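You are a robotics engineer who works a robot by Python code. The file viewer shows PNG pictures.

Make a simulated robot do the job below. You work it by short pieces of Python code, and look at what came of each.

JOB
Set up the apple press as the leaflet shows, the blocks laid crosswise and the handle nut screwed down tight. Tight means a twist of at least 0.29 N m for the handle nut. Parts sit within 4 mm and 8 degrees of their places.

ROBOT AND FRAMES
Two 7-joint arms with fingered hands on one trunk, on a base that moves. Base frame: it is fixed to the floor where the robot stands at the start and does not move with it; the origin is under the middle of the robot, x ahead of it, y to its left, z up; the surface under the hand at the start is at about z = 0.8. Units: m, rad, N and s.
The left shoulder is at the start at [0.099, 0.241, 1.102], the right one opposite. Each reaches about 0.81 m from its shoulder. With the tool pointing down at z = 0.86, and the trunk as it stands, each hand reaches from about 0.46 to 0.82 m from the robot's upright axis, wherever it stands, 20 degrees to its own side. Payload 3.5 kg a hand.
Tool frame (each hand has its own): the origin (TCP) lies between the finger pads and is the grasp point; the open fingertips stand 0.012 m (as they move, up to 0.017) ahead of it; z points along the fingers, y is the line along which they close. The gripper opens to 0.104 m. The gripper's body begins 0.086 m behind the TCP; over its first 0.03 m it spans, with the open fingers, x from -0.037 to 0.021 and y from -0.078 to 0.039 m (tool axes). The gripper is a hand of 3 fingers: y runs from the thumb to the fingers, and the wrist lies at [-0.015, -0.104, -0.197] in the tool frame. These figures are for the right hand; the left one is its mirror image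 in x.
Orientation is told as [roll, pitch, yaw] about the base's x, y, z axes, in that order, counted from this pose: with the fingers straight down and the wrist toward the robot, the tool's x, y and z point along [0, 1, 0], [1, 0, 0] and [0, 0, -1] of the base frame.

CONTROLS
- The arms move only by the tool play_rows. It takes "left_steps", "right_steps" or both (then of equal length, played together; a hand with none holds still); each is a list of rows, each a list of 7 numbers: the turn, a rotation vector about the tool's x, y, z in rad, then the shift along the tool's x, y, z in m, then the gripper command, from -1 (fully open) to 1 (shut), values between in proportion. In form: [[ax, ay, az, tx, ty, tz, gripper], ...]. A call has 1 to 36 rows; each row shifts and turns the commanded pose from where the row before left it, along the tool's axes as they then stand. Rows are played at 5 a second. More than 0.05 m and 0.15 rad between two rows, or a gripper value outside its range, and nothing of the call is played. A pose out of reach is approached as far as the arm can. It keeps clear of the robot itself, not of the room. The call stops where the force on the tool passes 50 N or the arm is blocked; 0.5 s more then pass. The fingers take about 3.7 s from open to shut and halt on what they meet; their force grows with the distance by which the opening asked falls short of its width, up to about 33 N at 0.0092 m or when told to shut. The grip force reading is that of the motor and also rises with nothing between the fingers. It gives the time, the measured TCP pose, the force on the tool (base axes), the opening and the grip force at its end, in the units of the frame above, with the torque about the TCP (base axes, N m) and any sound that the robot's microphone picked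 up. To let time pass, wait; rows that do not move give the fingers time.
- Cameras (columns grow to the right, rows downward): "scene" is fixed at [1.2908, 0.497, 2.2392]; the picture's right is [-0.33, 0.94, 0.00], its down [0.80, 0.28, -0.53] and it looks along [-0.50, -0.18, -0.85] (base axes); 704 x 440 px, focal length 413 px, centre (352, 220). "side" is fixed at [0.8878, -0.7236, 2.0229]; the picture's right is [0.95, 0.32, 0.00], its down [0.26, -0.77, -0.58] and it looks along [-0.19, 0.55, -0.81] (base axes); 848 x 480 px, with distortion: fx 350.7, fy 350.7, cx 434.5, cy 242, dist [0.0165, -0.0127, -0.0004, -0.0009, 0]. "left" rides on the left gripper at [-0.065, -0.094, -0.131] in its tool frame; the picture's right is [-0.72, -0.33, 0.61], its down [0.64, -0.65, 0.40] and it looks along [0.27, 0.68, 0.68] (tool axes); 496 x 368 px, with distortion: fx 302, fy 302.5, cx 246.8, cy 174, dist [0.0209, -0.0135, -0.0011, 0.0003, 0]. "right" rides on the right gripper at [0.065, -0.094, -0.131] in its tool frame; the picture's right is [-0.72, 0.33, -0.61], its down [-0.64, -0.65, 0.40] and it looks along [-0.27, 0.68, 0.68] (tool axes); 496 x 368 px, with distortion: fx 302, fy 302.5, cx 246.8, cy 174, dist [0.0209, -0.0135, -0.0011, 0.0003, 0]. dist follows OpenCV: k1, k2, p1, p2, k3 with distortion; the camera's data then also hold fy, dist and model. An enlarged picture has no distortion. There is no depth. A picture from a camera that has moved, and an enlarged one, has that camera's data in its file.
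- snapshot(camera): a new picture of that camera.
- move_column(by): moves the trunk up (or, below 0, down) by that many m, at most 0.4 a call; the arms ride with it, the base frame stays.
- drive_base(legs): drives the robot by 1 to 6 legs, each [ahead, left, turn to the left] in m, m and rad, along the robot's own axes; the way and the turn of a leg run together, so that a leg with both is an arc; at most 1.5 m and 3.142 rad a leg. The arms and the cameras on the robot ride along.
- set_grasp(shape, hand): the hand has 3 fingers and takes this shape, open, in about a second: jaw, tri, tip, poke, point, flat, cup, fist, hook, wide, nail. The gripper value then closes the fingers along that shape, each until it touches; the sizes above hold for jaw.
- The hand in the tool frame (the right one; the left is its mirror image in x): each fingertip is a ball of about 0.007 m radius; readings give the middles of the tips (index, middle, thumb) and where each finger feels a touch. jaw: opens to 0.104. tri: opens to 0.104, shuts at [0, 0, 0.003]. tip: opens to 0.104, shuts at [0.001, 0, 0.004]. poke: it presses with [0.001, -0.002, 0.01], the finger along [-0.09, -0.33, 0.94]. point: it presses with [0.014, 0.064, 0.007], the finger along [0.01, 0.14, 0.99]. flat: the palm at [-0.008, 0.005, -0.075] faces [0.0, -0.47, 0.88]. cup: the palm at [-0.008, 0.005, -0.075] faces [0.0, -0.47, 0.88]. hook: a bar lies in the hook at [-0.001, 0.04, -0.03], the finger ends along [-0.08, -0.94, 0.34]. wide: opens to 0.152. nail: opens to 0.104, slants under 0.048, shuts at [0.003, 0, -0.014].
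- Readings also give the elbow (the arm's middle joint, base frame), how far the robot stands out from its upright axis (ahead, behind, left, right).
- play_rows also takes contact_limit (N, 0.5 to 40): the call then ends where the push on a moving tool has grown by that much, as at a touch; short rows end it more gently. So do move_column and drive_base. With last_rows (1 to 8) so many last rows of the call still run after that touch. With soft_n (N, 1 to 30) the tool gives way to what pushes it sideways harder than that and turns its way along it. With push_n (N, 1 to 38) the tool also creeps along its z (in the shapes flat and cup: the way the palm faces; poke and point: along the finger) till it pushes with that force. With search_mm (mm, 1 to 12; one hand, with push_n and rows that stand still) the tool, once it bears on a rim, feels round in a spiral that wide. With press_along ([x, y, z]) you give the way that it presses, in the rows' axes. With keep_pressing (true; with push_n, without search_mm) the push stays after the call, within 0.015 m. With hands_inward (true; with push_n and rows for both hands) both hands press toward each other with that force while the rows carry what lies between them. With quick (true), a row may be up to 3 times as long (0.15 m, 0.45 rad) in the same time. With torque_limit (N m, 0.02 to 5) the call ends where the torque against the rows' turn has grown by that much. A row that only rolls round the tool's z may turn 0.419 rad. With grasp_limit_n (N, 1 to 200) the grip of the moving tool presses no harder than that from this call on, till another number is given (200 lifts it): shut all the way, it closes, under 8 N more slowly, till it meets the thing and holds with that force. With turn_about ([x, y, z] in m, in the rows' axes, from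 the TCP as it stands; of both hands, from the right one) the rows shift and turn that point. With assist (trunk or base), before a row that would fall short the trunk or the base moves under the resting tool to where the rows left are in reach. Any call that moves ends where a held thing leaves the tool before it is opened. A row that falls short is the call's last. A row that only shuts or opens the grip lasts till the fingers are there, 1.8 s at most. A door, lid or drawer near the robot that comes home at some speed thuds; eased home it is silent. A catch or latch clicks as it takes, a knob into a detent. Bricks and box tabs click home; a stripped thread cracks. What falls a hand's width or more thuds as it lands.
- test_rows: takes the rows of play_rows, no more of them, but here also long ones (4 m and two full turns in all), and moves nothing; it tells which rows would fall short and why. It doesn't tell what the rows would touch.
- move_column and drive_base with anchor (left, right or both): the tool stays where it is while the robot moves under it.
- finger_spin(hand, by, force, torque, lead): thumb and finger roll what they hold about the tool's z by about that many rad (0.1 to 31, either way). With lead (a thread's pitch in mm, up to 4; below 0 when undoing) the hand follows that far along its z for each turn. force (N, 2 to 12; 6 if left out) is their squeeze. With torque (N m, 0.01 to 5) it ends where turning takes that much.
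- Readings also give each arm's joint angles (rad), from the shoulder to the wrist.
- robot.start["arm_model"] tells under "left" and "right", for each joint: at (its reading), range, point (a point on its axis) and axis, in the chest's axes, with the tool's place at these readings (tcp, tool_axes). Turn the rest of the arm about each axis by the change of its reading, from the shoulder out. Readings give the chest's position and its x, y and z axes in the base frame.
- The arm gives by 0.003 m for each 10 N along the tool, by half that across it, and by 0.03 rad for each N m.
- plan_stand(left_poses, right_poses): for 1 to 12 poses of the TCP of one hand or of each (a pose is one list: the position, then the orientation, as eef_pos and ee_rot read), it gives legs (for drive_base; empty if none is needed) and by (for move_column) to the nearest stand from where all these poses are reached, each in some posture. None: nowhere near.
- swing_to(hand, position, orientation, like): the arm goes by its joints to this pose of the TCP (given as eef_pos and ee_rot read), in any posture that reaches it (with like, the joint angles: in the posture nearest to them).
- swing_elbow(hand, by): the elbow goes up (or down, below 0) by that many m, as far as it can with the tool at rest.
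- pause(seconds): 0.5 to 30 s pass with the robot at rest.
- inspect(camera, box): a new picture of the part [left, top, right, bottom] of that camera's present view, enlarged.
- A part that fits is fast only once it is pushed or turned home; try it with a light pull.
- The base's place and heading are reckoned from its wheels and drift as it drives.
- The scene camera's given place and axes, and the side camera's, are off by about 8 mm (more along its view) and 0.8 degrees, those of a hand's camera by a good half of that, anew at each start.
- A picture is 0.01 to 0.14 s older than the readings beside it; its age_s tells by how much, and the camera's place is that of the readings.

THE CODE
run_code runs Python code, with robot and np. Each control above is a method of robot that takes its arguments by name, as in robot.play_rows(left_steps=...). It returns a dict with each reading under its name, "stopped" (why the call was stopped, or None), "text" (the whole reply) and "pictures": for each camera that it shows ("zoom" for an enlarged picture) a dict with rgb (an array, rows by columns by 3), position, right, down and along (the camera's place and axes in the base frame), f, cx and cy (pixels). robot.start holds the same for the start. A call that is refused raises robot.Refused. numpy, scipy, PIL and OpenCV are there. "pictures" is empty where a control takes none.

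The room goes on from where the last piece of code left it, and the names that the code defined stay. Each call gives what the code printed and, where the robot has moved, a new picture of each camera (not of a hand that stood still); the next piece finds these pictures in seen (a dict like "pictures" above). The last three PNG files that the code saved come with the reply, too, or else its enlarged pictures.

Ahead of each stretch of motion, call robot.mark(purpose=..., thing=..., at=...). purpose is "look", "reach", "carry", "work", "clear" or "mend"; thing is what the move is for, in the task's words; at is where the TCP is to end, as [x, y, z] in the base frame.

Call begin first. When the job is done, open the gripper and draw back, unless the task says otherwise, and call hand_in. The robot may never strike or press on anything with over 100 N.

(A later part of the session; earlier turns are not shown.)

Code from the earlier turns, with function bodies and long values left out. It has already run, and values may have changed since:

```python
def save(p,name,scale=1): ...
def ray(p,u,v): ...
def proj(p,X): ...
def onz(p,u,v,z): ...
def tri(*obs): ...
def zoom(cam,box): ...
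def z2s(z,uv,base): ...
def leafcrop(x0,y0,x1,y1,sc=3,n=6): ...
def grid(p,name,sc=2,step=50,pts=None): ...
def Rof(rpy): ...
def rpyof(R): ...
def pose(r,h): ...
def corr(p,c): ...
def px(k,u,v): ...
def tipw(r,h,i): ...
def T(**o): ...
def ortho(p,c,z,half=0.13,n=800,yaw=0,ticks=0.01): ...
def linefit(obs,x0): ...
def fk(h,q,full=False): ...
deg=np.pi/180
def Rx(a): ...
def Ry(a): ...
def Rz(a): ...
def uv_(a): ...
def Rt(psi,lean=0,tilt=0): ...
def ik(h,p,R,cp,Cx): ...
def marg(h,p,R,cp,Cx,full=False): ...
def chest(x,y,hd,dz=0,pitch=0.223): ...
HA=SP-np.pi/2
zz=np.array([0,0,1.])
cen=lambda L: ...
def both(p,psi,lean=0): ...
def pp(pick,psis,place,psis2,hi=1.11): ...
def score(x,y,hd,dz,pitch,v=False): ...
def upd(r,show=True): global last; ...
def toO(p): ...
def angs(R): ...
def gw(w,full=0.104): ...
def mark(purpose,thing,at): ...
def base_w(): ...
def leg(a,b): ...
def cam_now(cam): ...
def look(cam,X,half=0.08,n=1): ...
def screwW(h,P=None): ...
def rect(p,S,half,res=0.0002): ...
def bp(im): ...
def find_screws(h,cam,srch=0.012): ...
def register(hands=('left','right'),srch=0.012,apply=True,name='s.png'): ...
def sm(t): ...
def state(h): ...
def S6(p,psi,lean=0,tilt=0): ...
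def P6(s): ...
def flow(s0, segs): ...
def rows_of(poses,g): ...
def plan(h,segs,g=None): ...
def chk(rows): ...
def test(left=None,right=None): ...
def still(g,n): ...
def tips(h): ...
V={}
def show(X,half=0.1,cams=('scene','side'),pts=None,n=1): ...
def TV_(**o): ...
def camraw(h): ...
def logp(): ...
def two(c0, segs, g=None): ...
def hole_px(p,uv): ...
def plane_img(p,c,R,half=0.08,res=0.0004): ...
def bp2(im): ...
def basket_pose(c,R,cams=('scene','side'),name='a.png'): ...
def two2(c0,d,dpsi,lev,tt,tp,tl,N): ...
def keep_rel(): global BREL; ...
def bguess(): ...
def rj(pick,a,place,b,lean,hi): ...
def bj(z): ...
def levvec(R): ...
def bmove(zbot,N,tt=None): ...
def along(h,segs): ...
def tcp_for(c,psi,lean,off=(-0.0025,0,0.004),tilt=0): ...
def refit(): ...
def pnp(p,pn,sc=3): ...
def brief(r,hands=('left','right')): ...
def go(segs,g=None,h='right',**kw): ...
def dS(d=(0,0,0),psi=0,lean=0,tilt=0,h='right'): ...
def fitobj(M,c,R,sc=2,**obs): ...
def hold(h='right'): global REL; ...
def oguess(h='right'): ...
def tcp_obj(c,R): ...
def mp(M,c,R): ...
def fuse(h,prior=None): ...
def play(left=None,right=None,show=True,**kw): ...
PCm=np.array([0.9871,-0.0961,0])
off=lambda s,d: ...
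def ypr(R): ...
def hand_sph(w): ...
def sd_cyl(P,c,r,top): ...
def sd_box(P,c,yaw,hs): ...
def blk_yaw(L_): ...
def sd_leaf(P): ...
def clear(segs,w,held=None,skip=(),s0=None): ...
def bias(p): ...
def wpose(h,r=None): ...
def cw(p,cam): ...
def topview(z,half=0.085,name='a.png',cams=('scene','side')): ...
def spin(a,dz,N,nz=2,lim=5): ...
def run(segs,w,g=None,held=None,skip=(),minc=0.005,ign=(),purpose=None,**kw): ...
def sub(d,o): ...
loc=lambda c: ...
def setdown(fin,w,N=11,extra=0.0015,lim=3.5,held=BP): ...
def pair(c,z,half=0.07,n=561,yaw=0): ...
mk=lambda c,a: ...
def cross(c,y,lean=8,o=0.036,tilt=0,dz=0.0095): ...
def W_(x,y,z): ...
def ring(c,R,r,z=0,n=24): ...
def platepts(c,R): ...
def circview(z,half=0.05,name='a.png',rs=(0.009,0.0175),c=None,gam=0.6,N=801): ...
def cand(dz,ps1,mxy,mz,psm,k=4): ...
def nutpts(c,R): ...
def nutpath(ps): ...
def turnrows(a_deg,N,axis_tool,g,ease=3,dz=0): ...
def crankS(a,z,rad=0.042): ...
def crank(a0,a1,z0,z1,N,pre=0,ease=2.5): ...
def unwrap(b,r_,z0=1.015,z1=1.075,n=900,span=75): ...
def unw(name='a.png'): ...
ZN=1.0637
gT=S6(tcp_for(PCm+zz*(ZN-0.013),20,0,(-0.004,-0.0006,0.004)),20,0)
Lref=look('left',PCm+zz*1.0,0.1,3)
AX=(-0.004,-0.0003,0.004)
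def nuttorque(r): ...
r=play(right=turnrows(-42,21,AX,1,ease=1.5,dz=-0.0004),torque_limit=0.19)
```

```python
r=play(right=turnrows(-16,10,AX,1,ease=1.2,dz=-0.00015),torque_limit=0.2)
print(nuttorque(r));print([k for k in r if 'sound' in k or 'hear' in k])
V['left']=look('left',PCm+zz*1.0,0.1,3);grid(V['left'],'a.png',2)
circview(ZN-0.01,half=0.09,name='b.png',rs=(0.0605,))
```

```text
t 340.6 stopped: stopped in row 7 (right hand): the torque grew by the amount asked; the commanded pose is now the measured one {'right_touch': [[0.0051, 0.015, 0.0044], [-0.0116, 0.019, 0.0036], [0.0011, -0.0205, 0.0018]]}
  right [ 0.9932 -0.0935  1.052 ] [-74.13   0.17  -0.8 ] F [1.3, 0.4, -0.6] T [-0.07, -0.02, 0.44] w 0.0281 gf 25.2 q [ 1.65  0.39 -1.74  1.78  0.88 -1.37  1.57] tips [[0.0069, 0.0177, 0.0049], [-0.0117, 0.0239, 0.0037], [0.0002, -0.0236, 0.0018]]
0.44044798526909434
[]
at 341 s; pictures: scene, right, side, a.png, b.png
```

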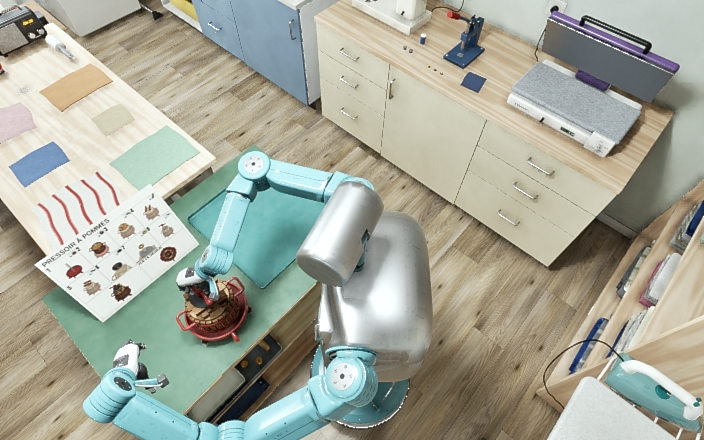

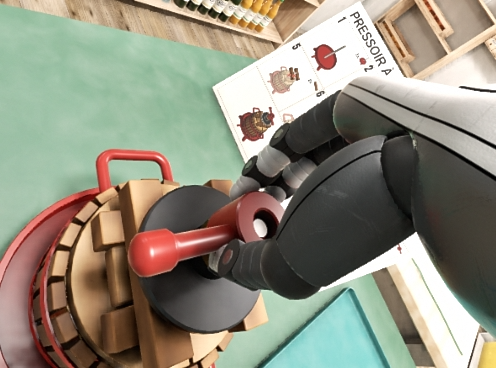

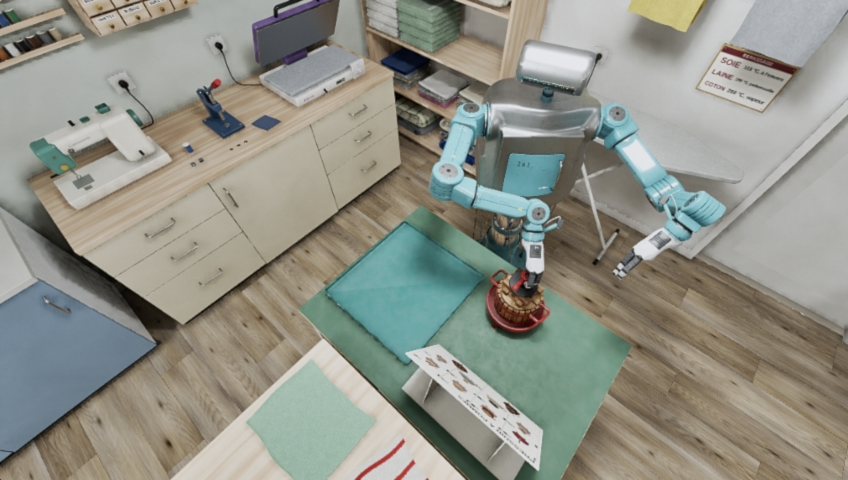

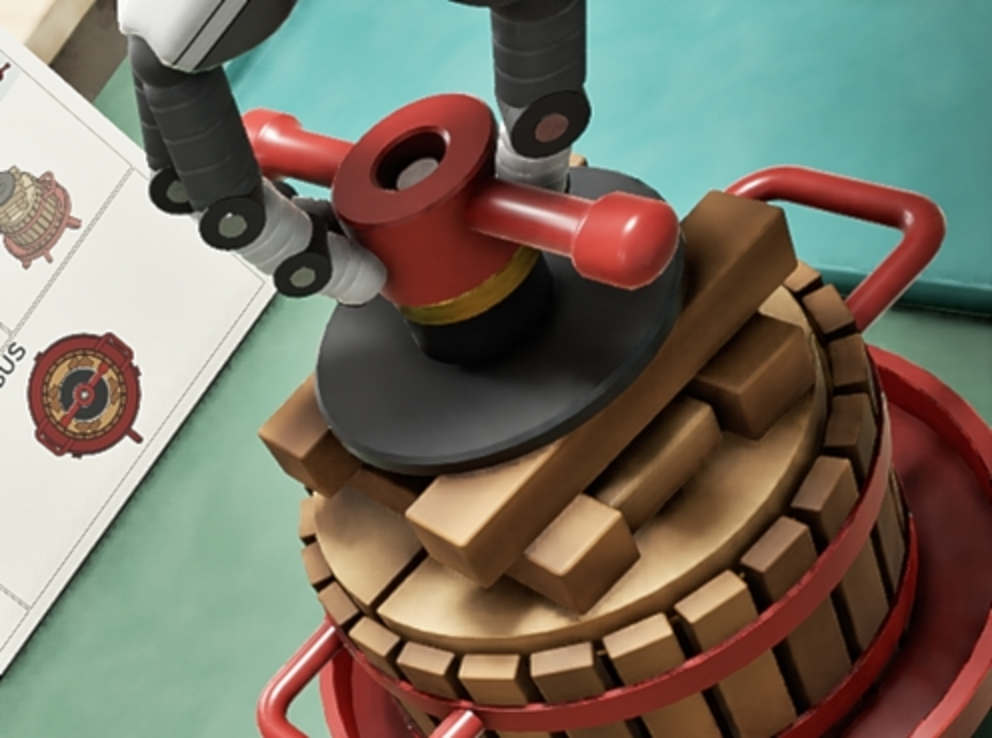

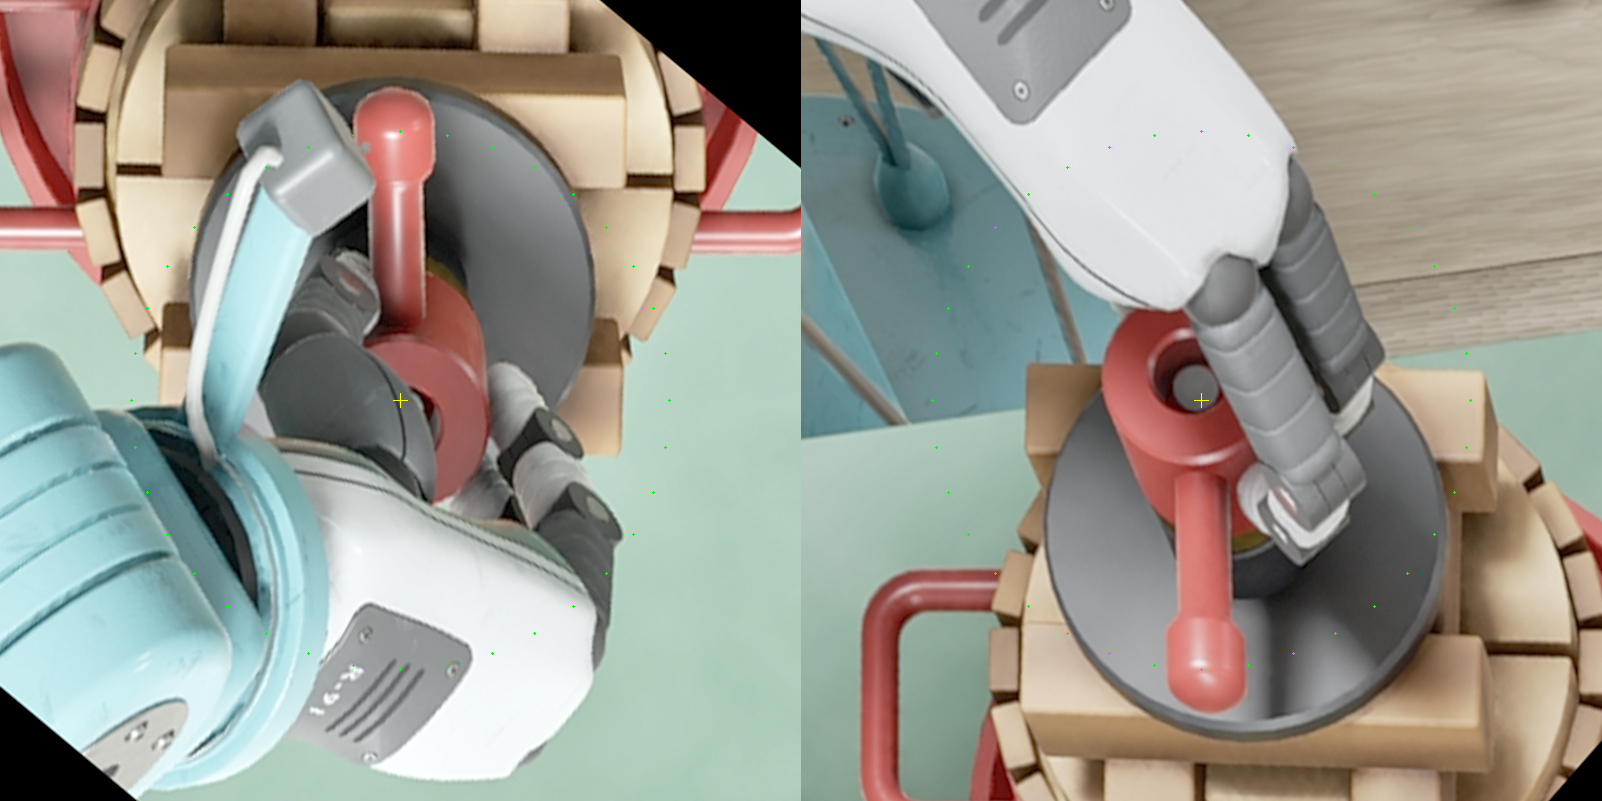

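```python
END=S6([0.79,-0.13,1.12],-74,0);mark('clear','handle nut',END[:3])
r=play(right=still(gw(0.058),1))
aN=91.3+HA/deg;ZN=1.0628
s=state('right');up=s.copy();up[2]=1.12
if r['right_grip_width']>0.05: r=run([(up,0,7),(END,4,17)],[0.056,0.104],g=-1,minc=0.003)
```

```text
t 342.1 stopped: None {'left_mean force': [-0.05, 0.12, -0.07], 'right_mean force': [0.89, -0.02, -0.02]}
  right [ 0.9925 -0.0937  1.0516] [-75.21   0.11  -0.69] F [0.7, 0.0, 0.0] T [-0.01, -0.01, 0.0] w 0.0578 gf 0.1 q [ 1.65  0.38 -1.74  1.78  0.88 -1.38  1.58] tips [[0.0062, 0.0359, 0.0041], [-0.0111, 0.0356, 0.0037], [-0.0006, -0.037, 0.0033]]
{'hand-spindle': (19.5, 0.0), 'hand-hub': (21.4, 0.0), 'hand-washer': (14.2, 0.0), 'hand-nutsweep': (7.5, 0.0), 'hand-arms': (3.6, 0.0)}
margin 0.42 (17, np.float64(0.003), np.float64(0.0237))
t 345.9 stopped: None {}
  right [ 0.7917 -0.1292  1.1193] [-74.13   0.17   0.11] F [0.6, -0.6, -0.5] T [0.0, 0.03, 0.01] w 0.097 gf 0.1 q [ 1.78  1.06 -1.65  2.09  1.07 -1.28  1.16] tips [[0.0055, 0.0571, 0.0031], [-0.01, 0.0592, 0.004], [0.0002, -0.0602, 0.0008]]
at 347 s; pictures: scene, right, side
```

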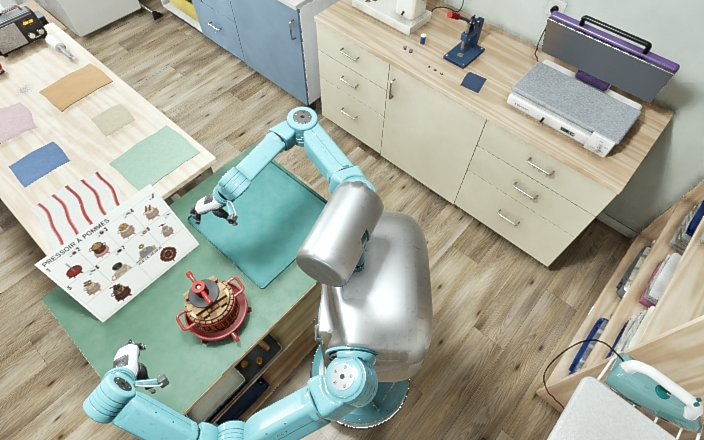

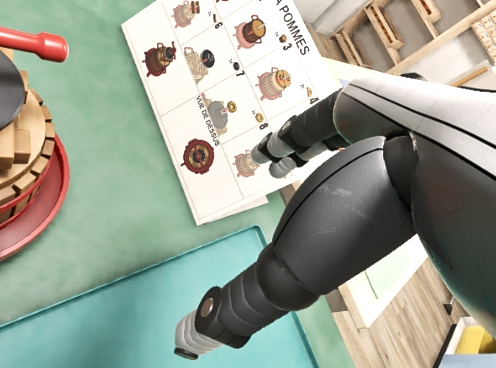

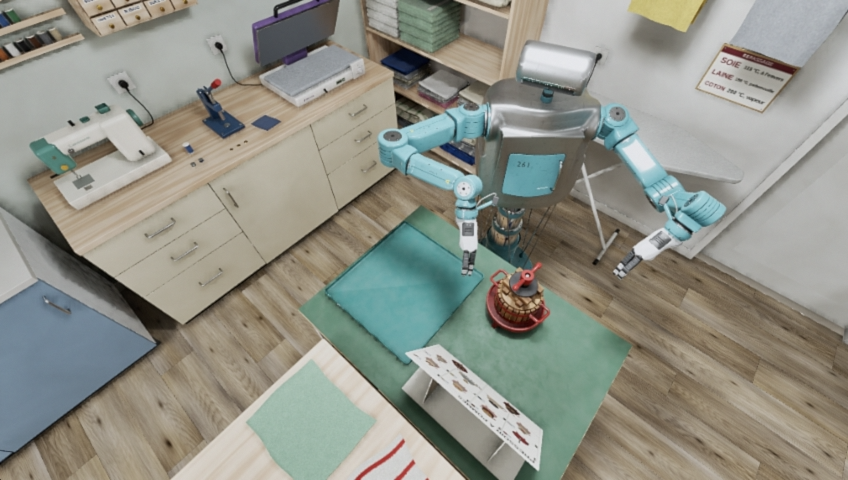

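```python
topview(0.9983,name='a.png');topview(0.977,name='b.png');topview(0.9555,half=0.14,name='c.png')
```

```text
at 359 s; pictures: a.png, b.png, c.png
```

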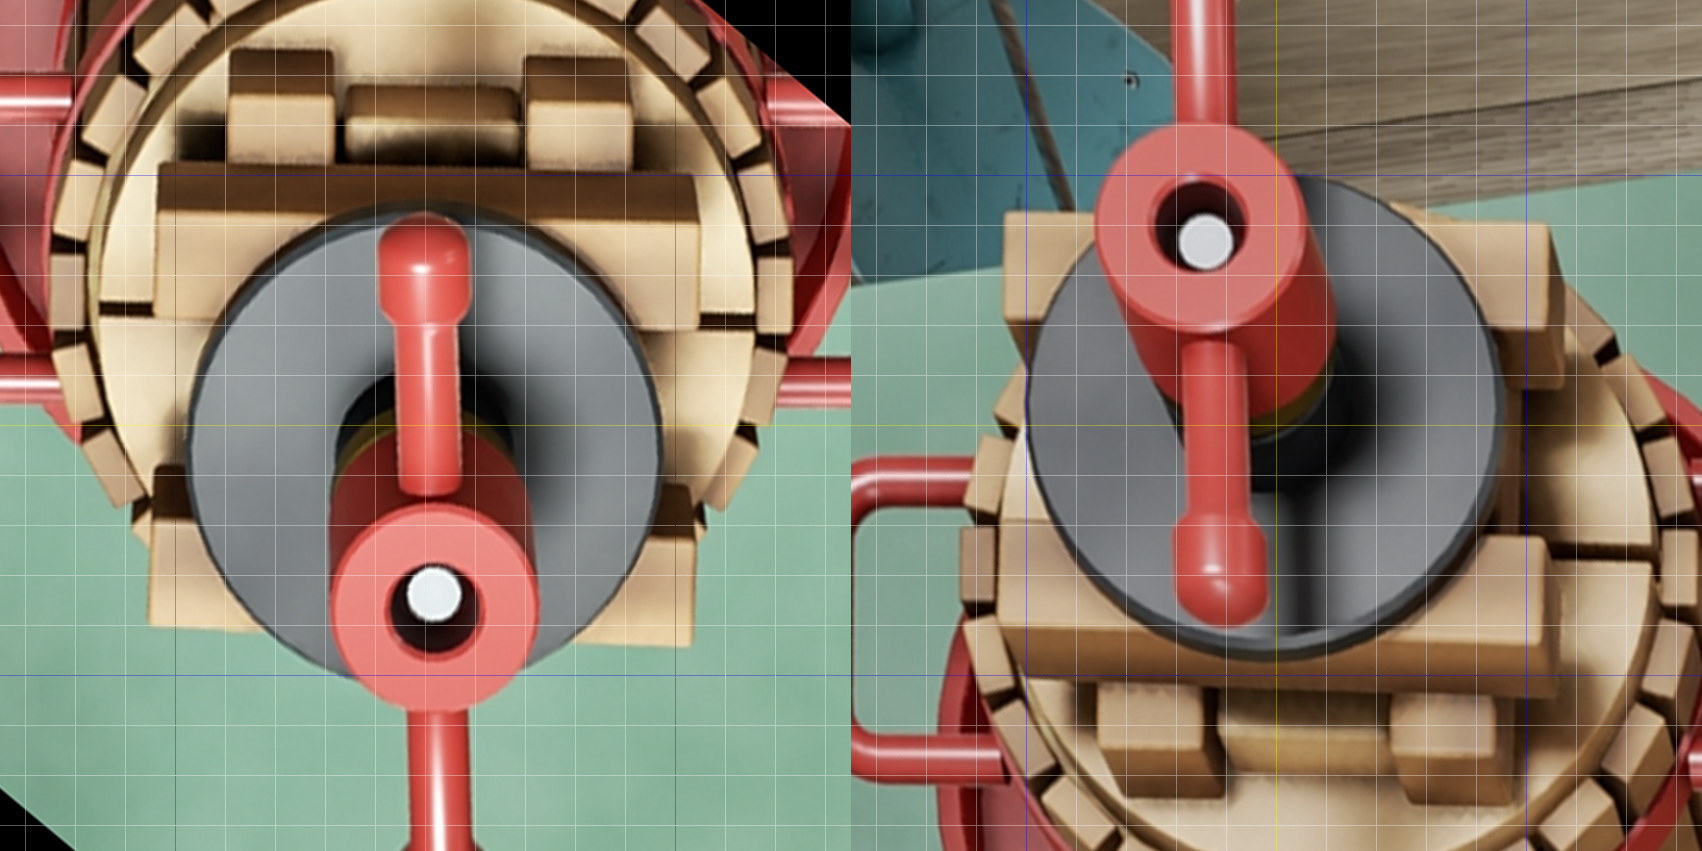

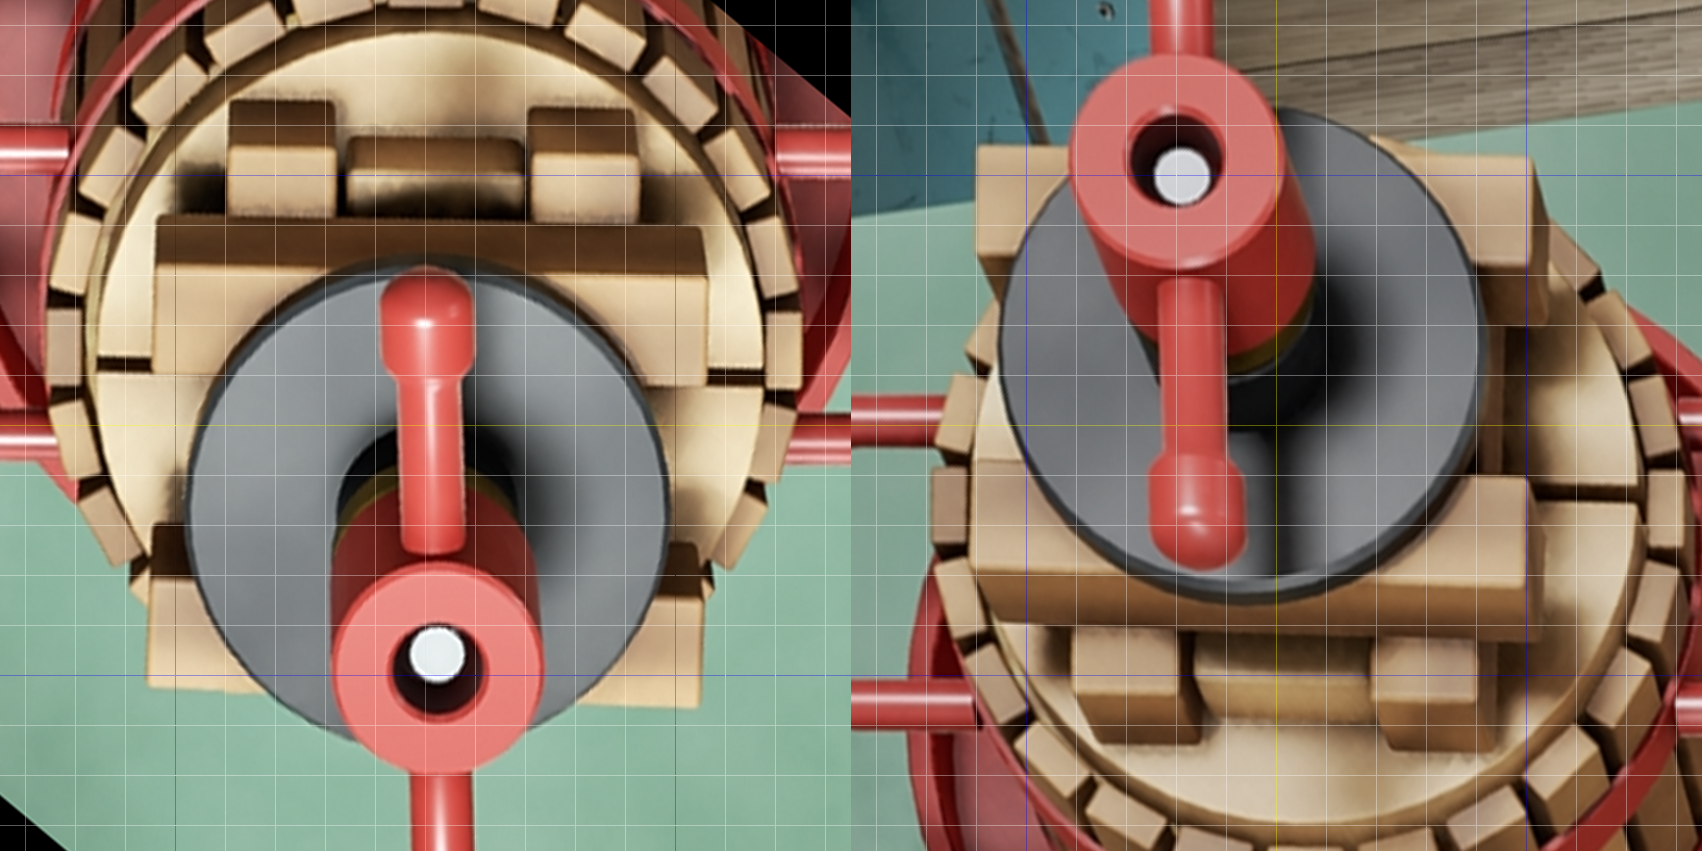

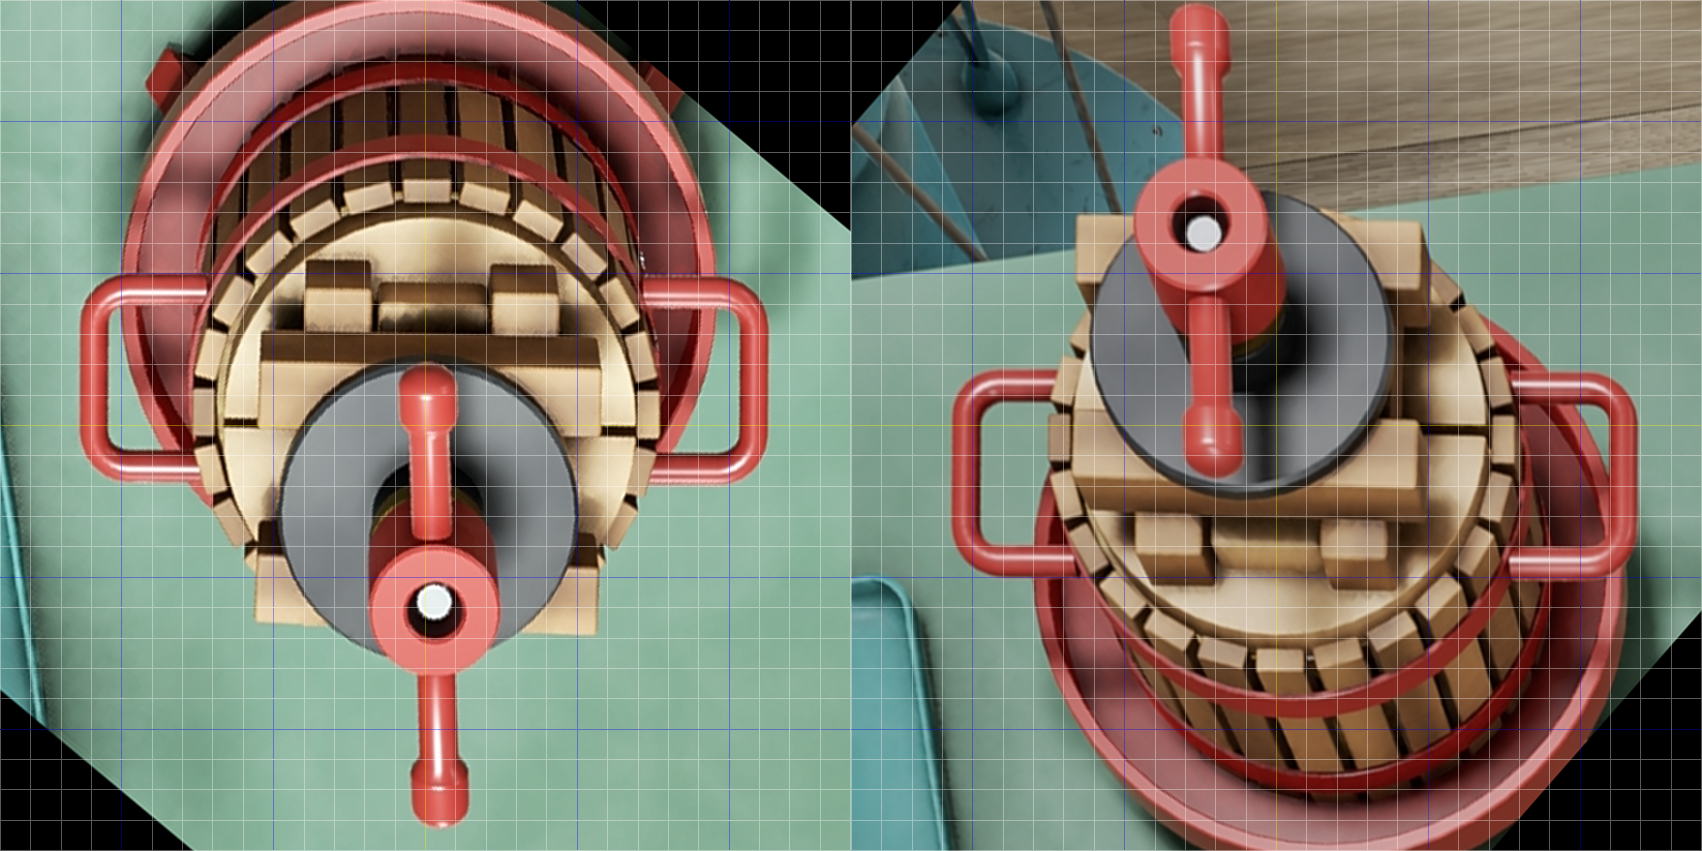

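```python
A0=look('scene',PCm+zz*1.0,0.1,3)['rgb'].astype(float)
r=robot.pause(seconds=3);upd(r,False)
A1=look('scene',PCm+zz*1.0,0.1,3)['rgb'].astype(float)
save(np.hstack([A1,np.clip(128+3*(A1-A0),0,255)]).astype(np.uint8),'a.png')
V['left']=look('left',PCm+zz*0.99,0.13,3);grid(V['left'],'b.png',2)
S0=robot.start['pictures']['scene']['rgb'];S1=robot.snapshot(camera='scene')['pictures']['scene']['rgb']
save(np.hstack([S0,S1]),'c.png')
```

```text
at 370 s; pictures: scene, side, a.png, b.png, c.png
```

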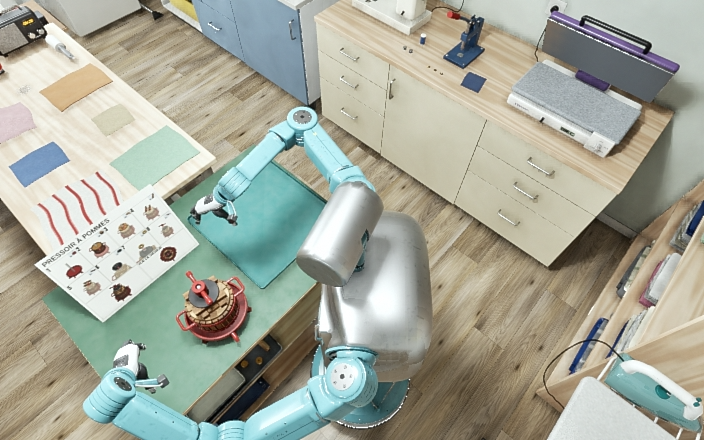

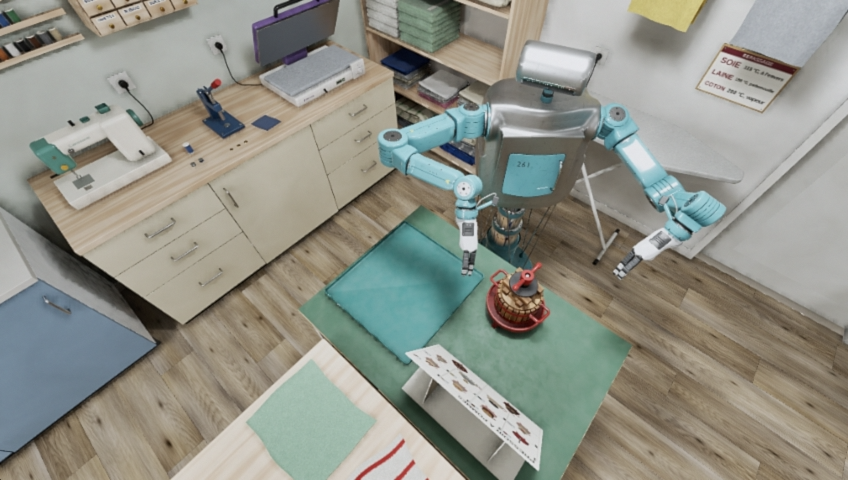

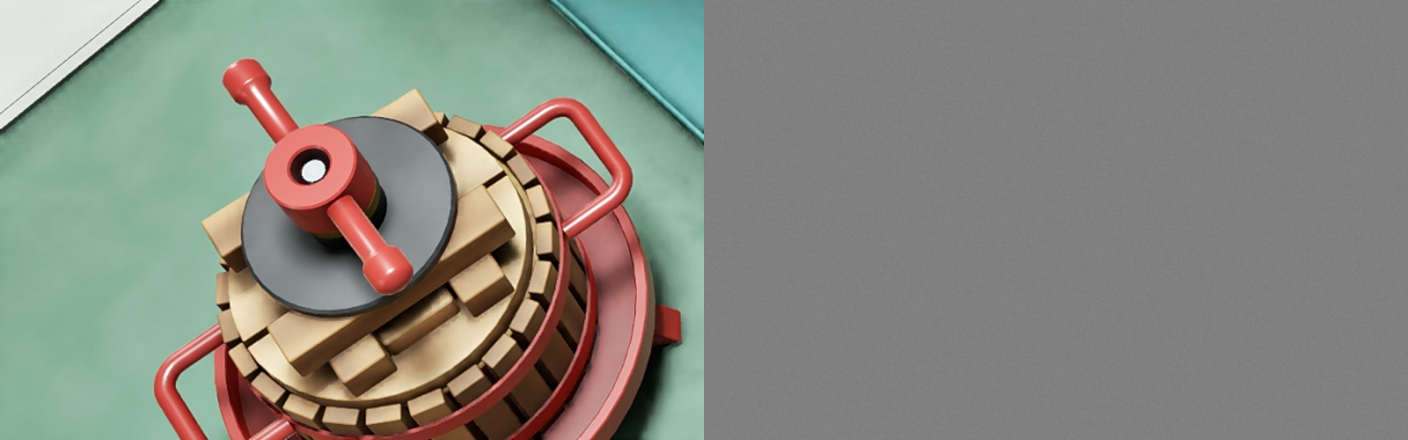

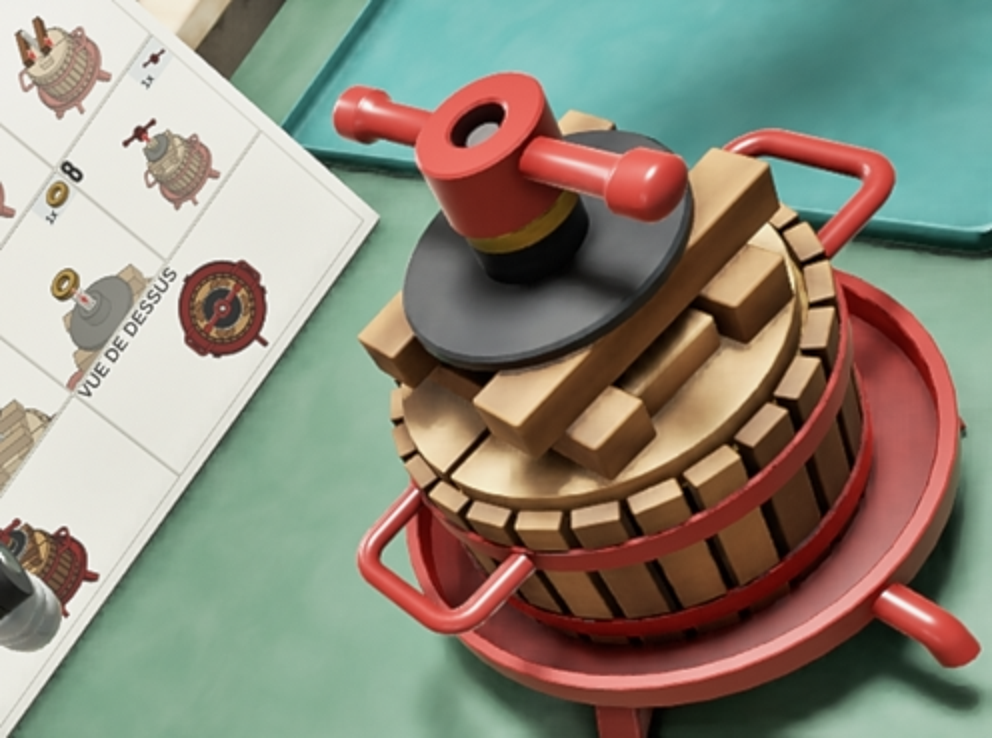

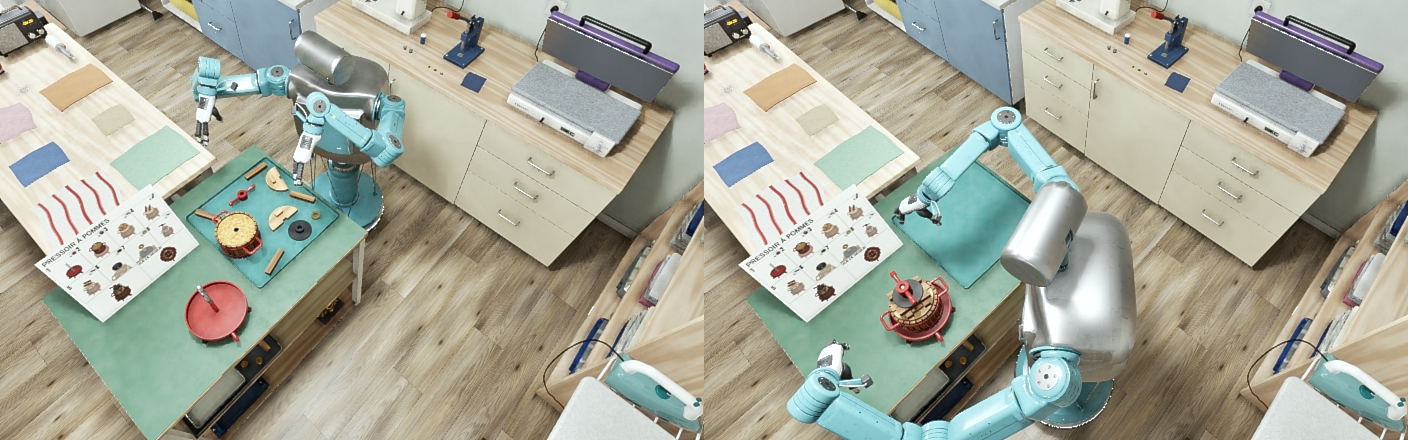

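Request:
hand_in()

```text
Handed in.
```

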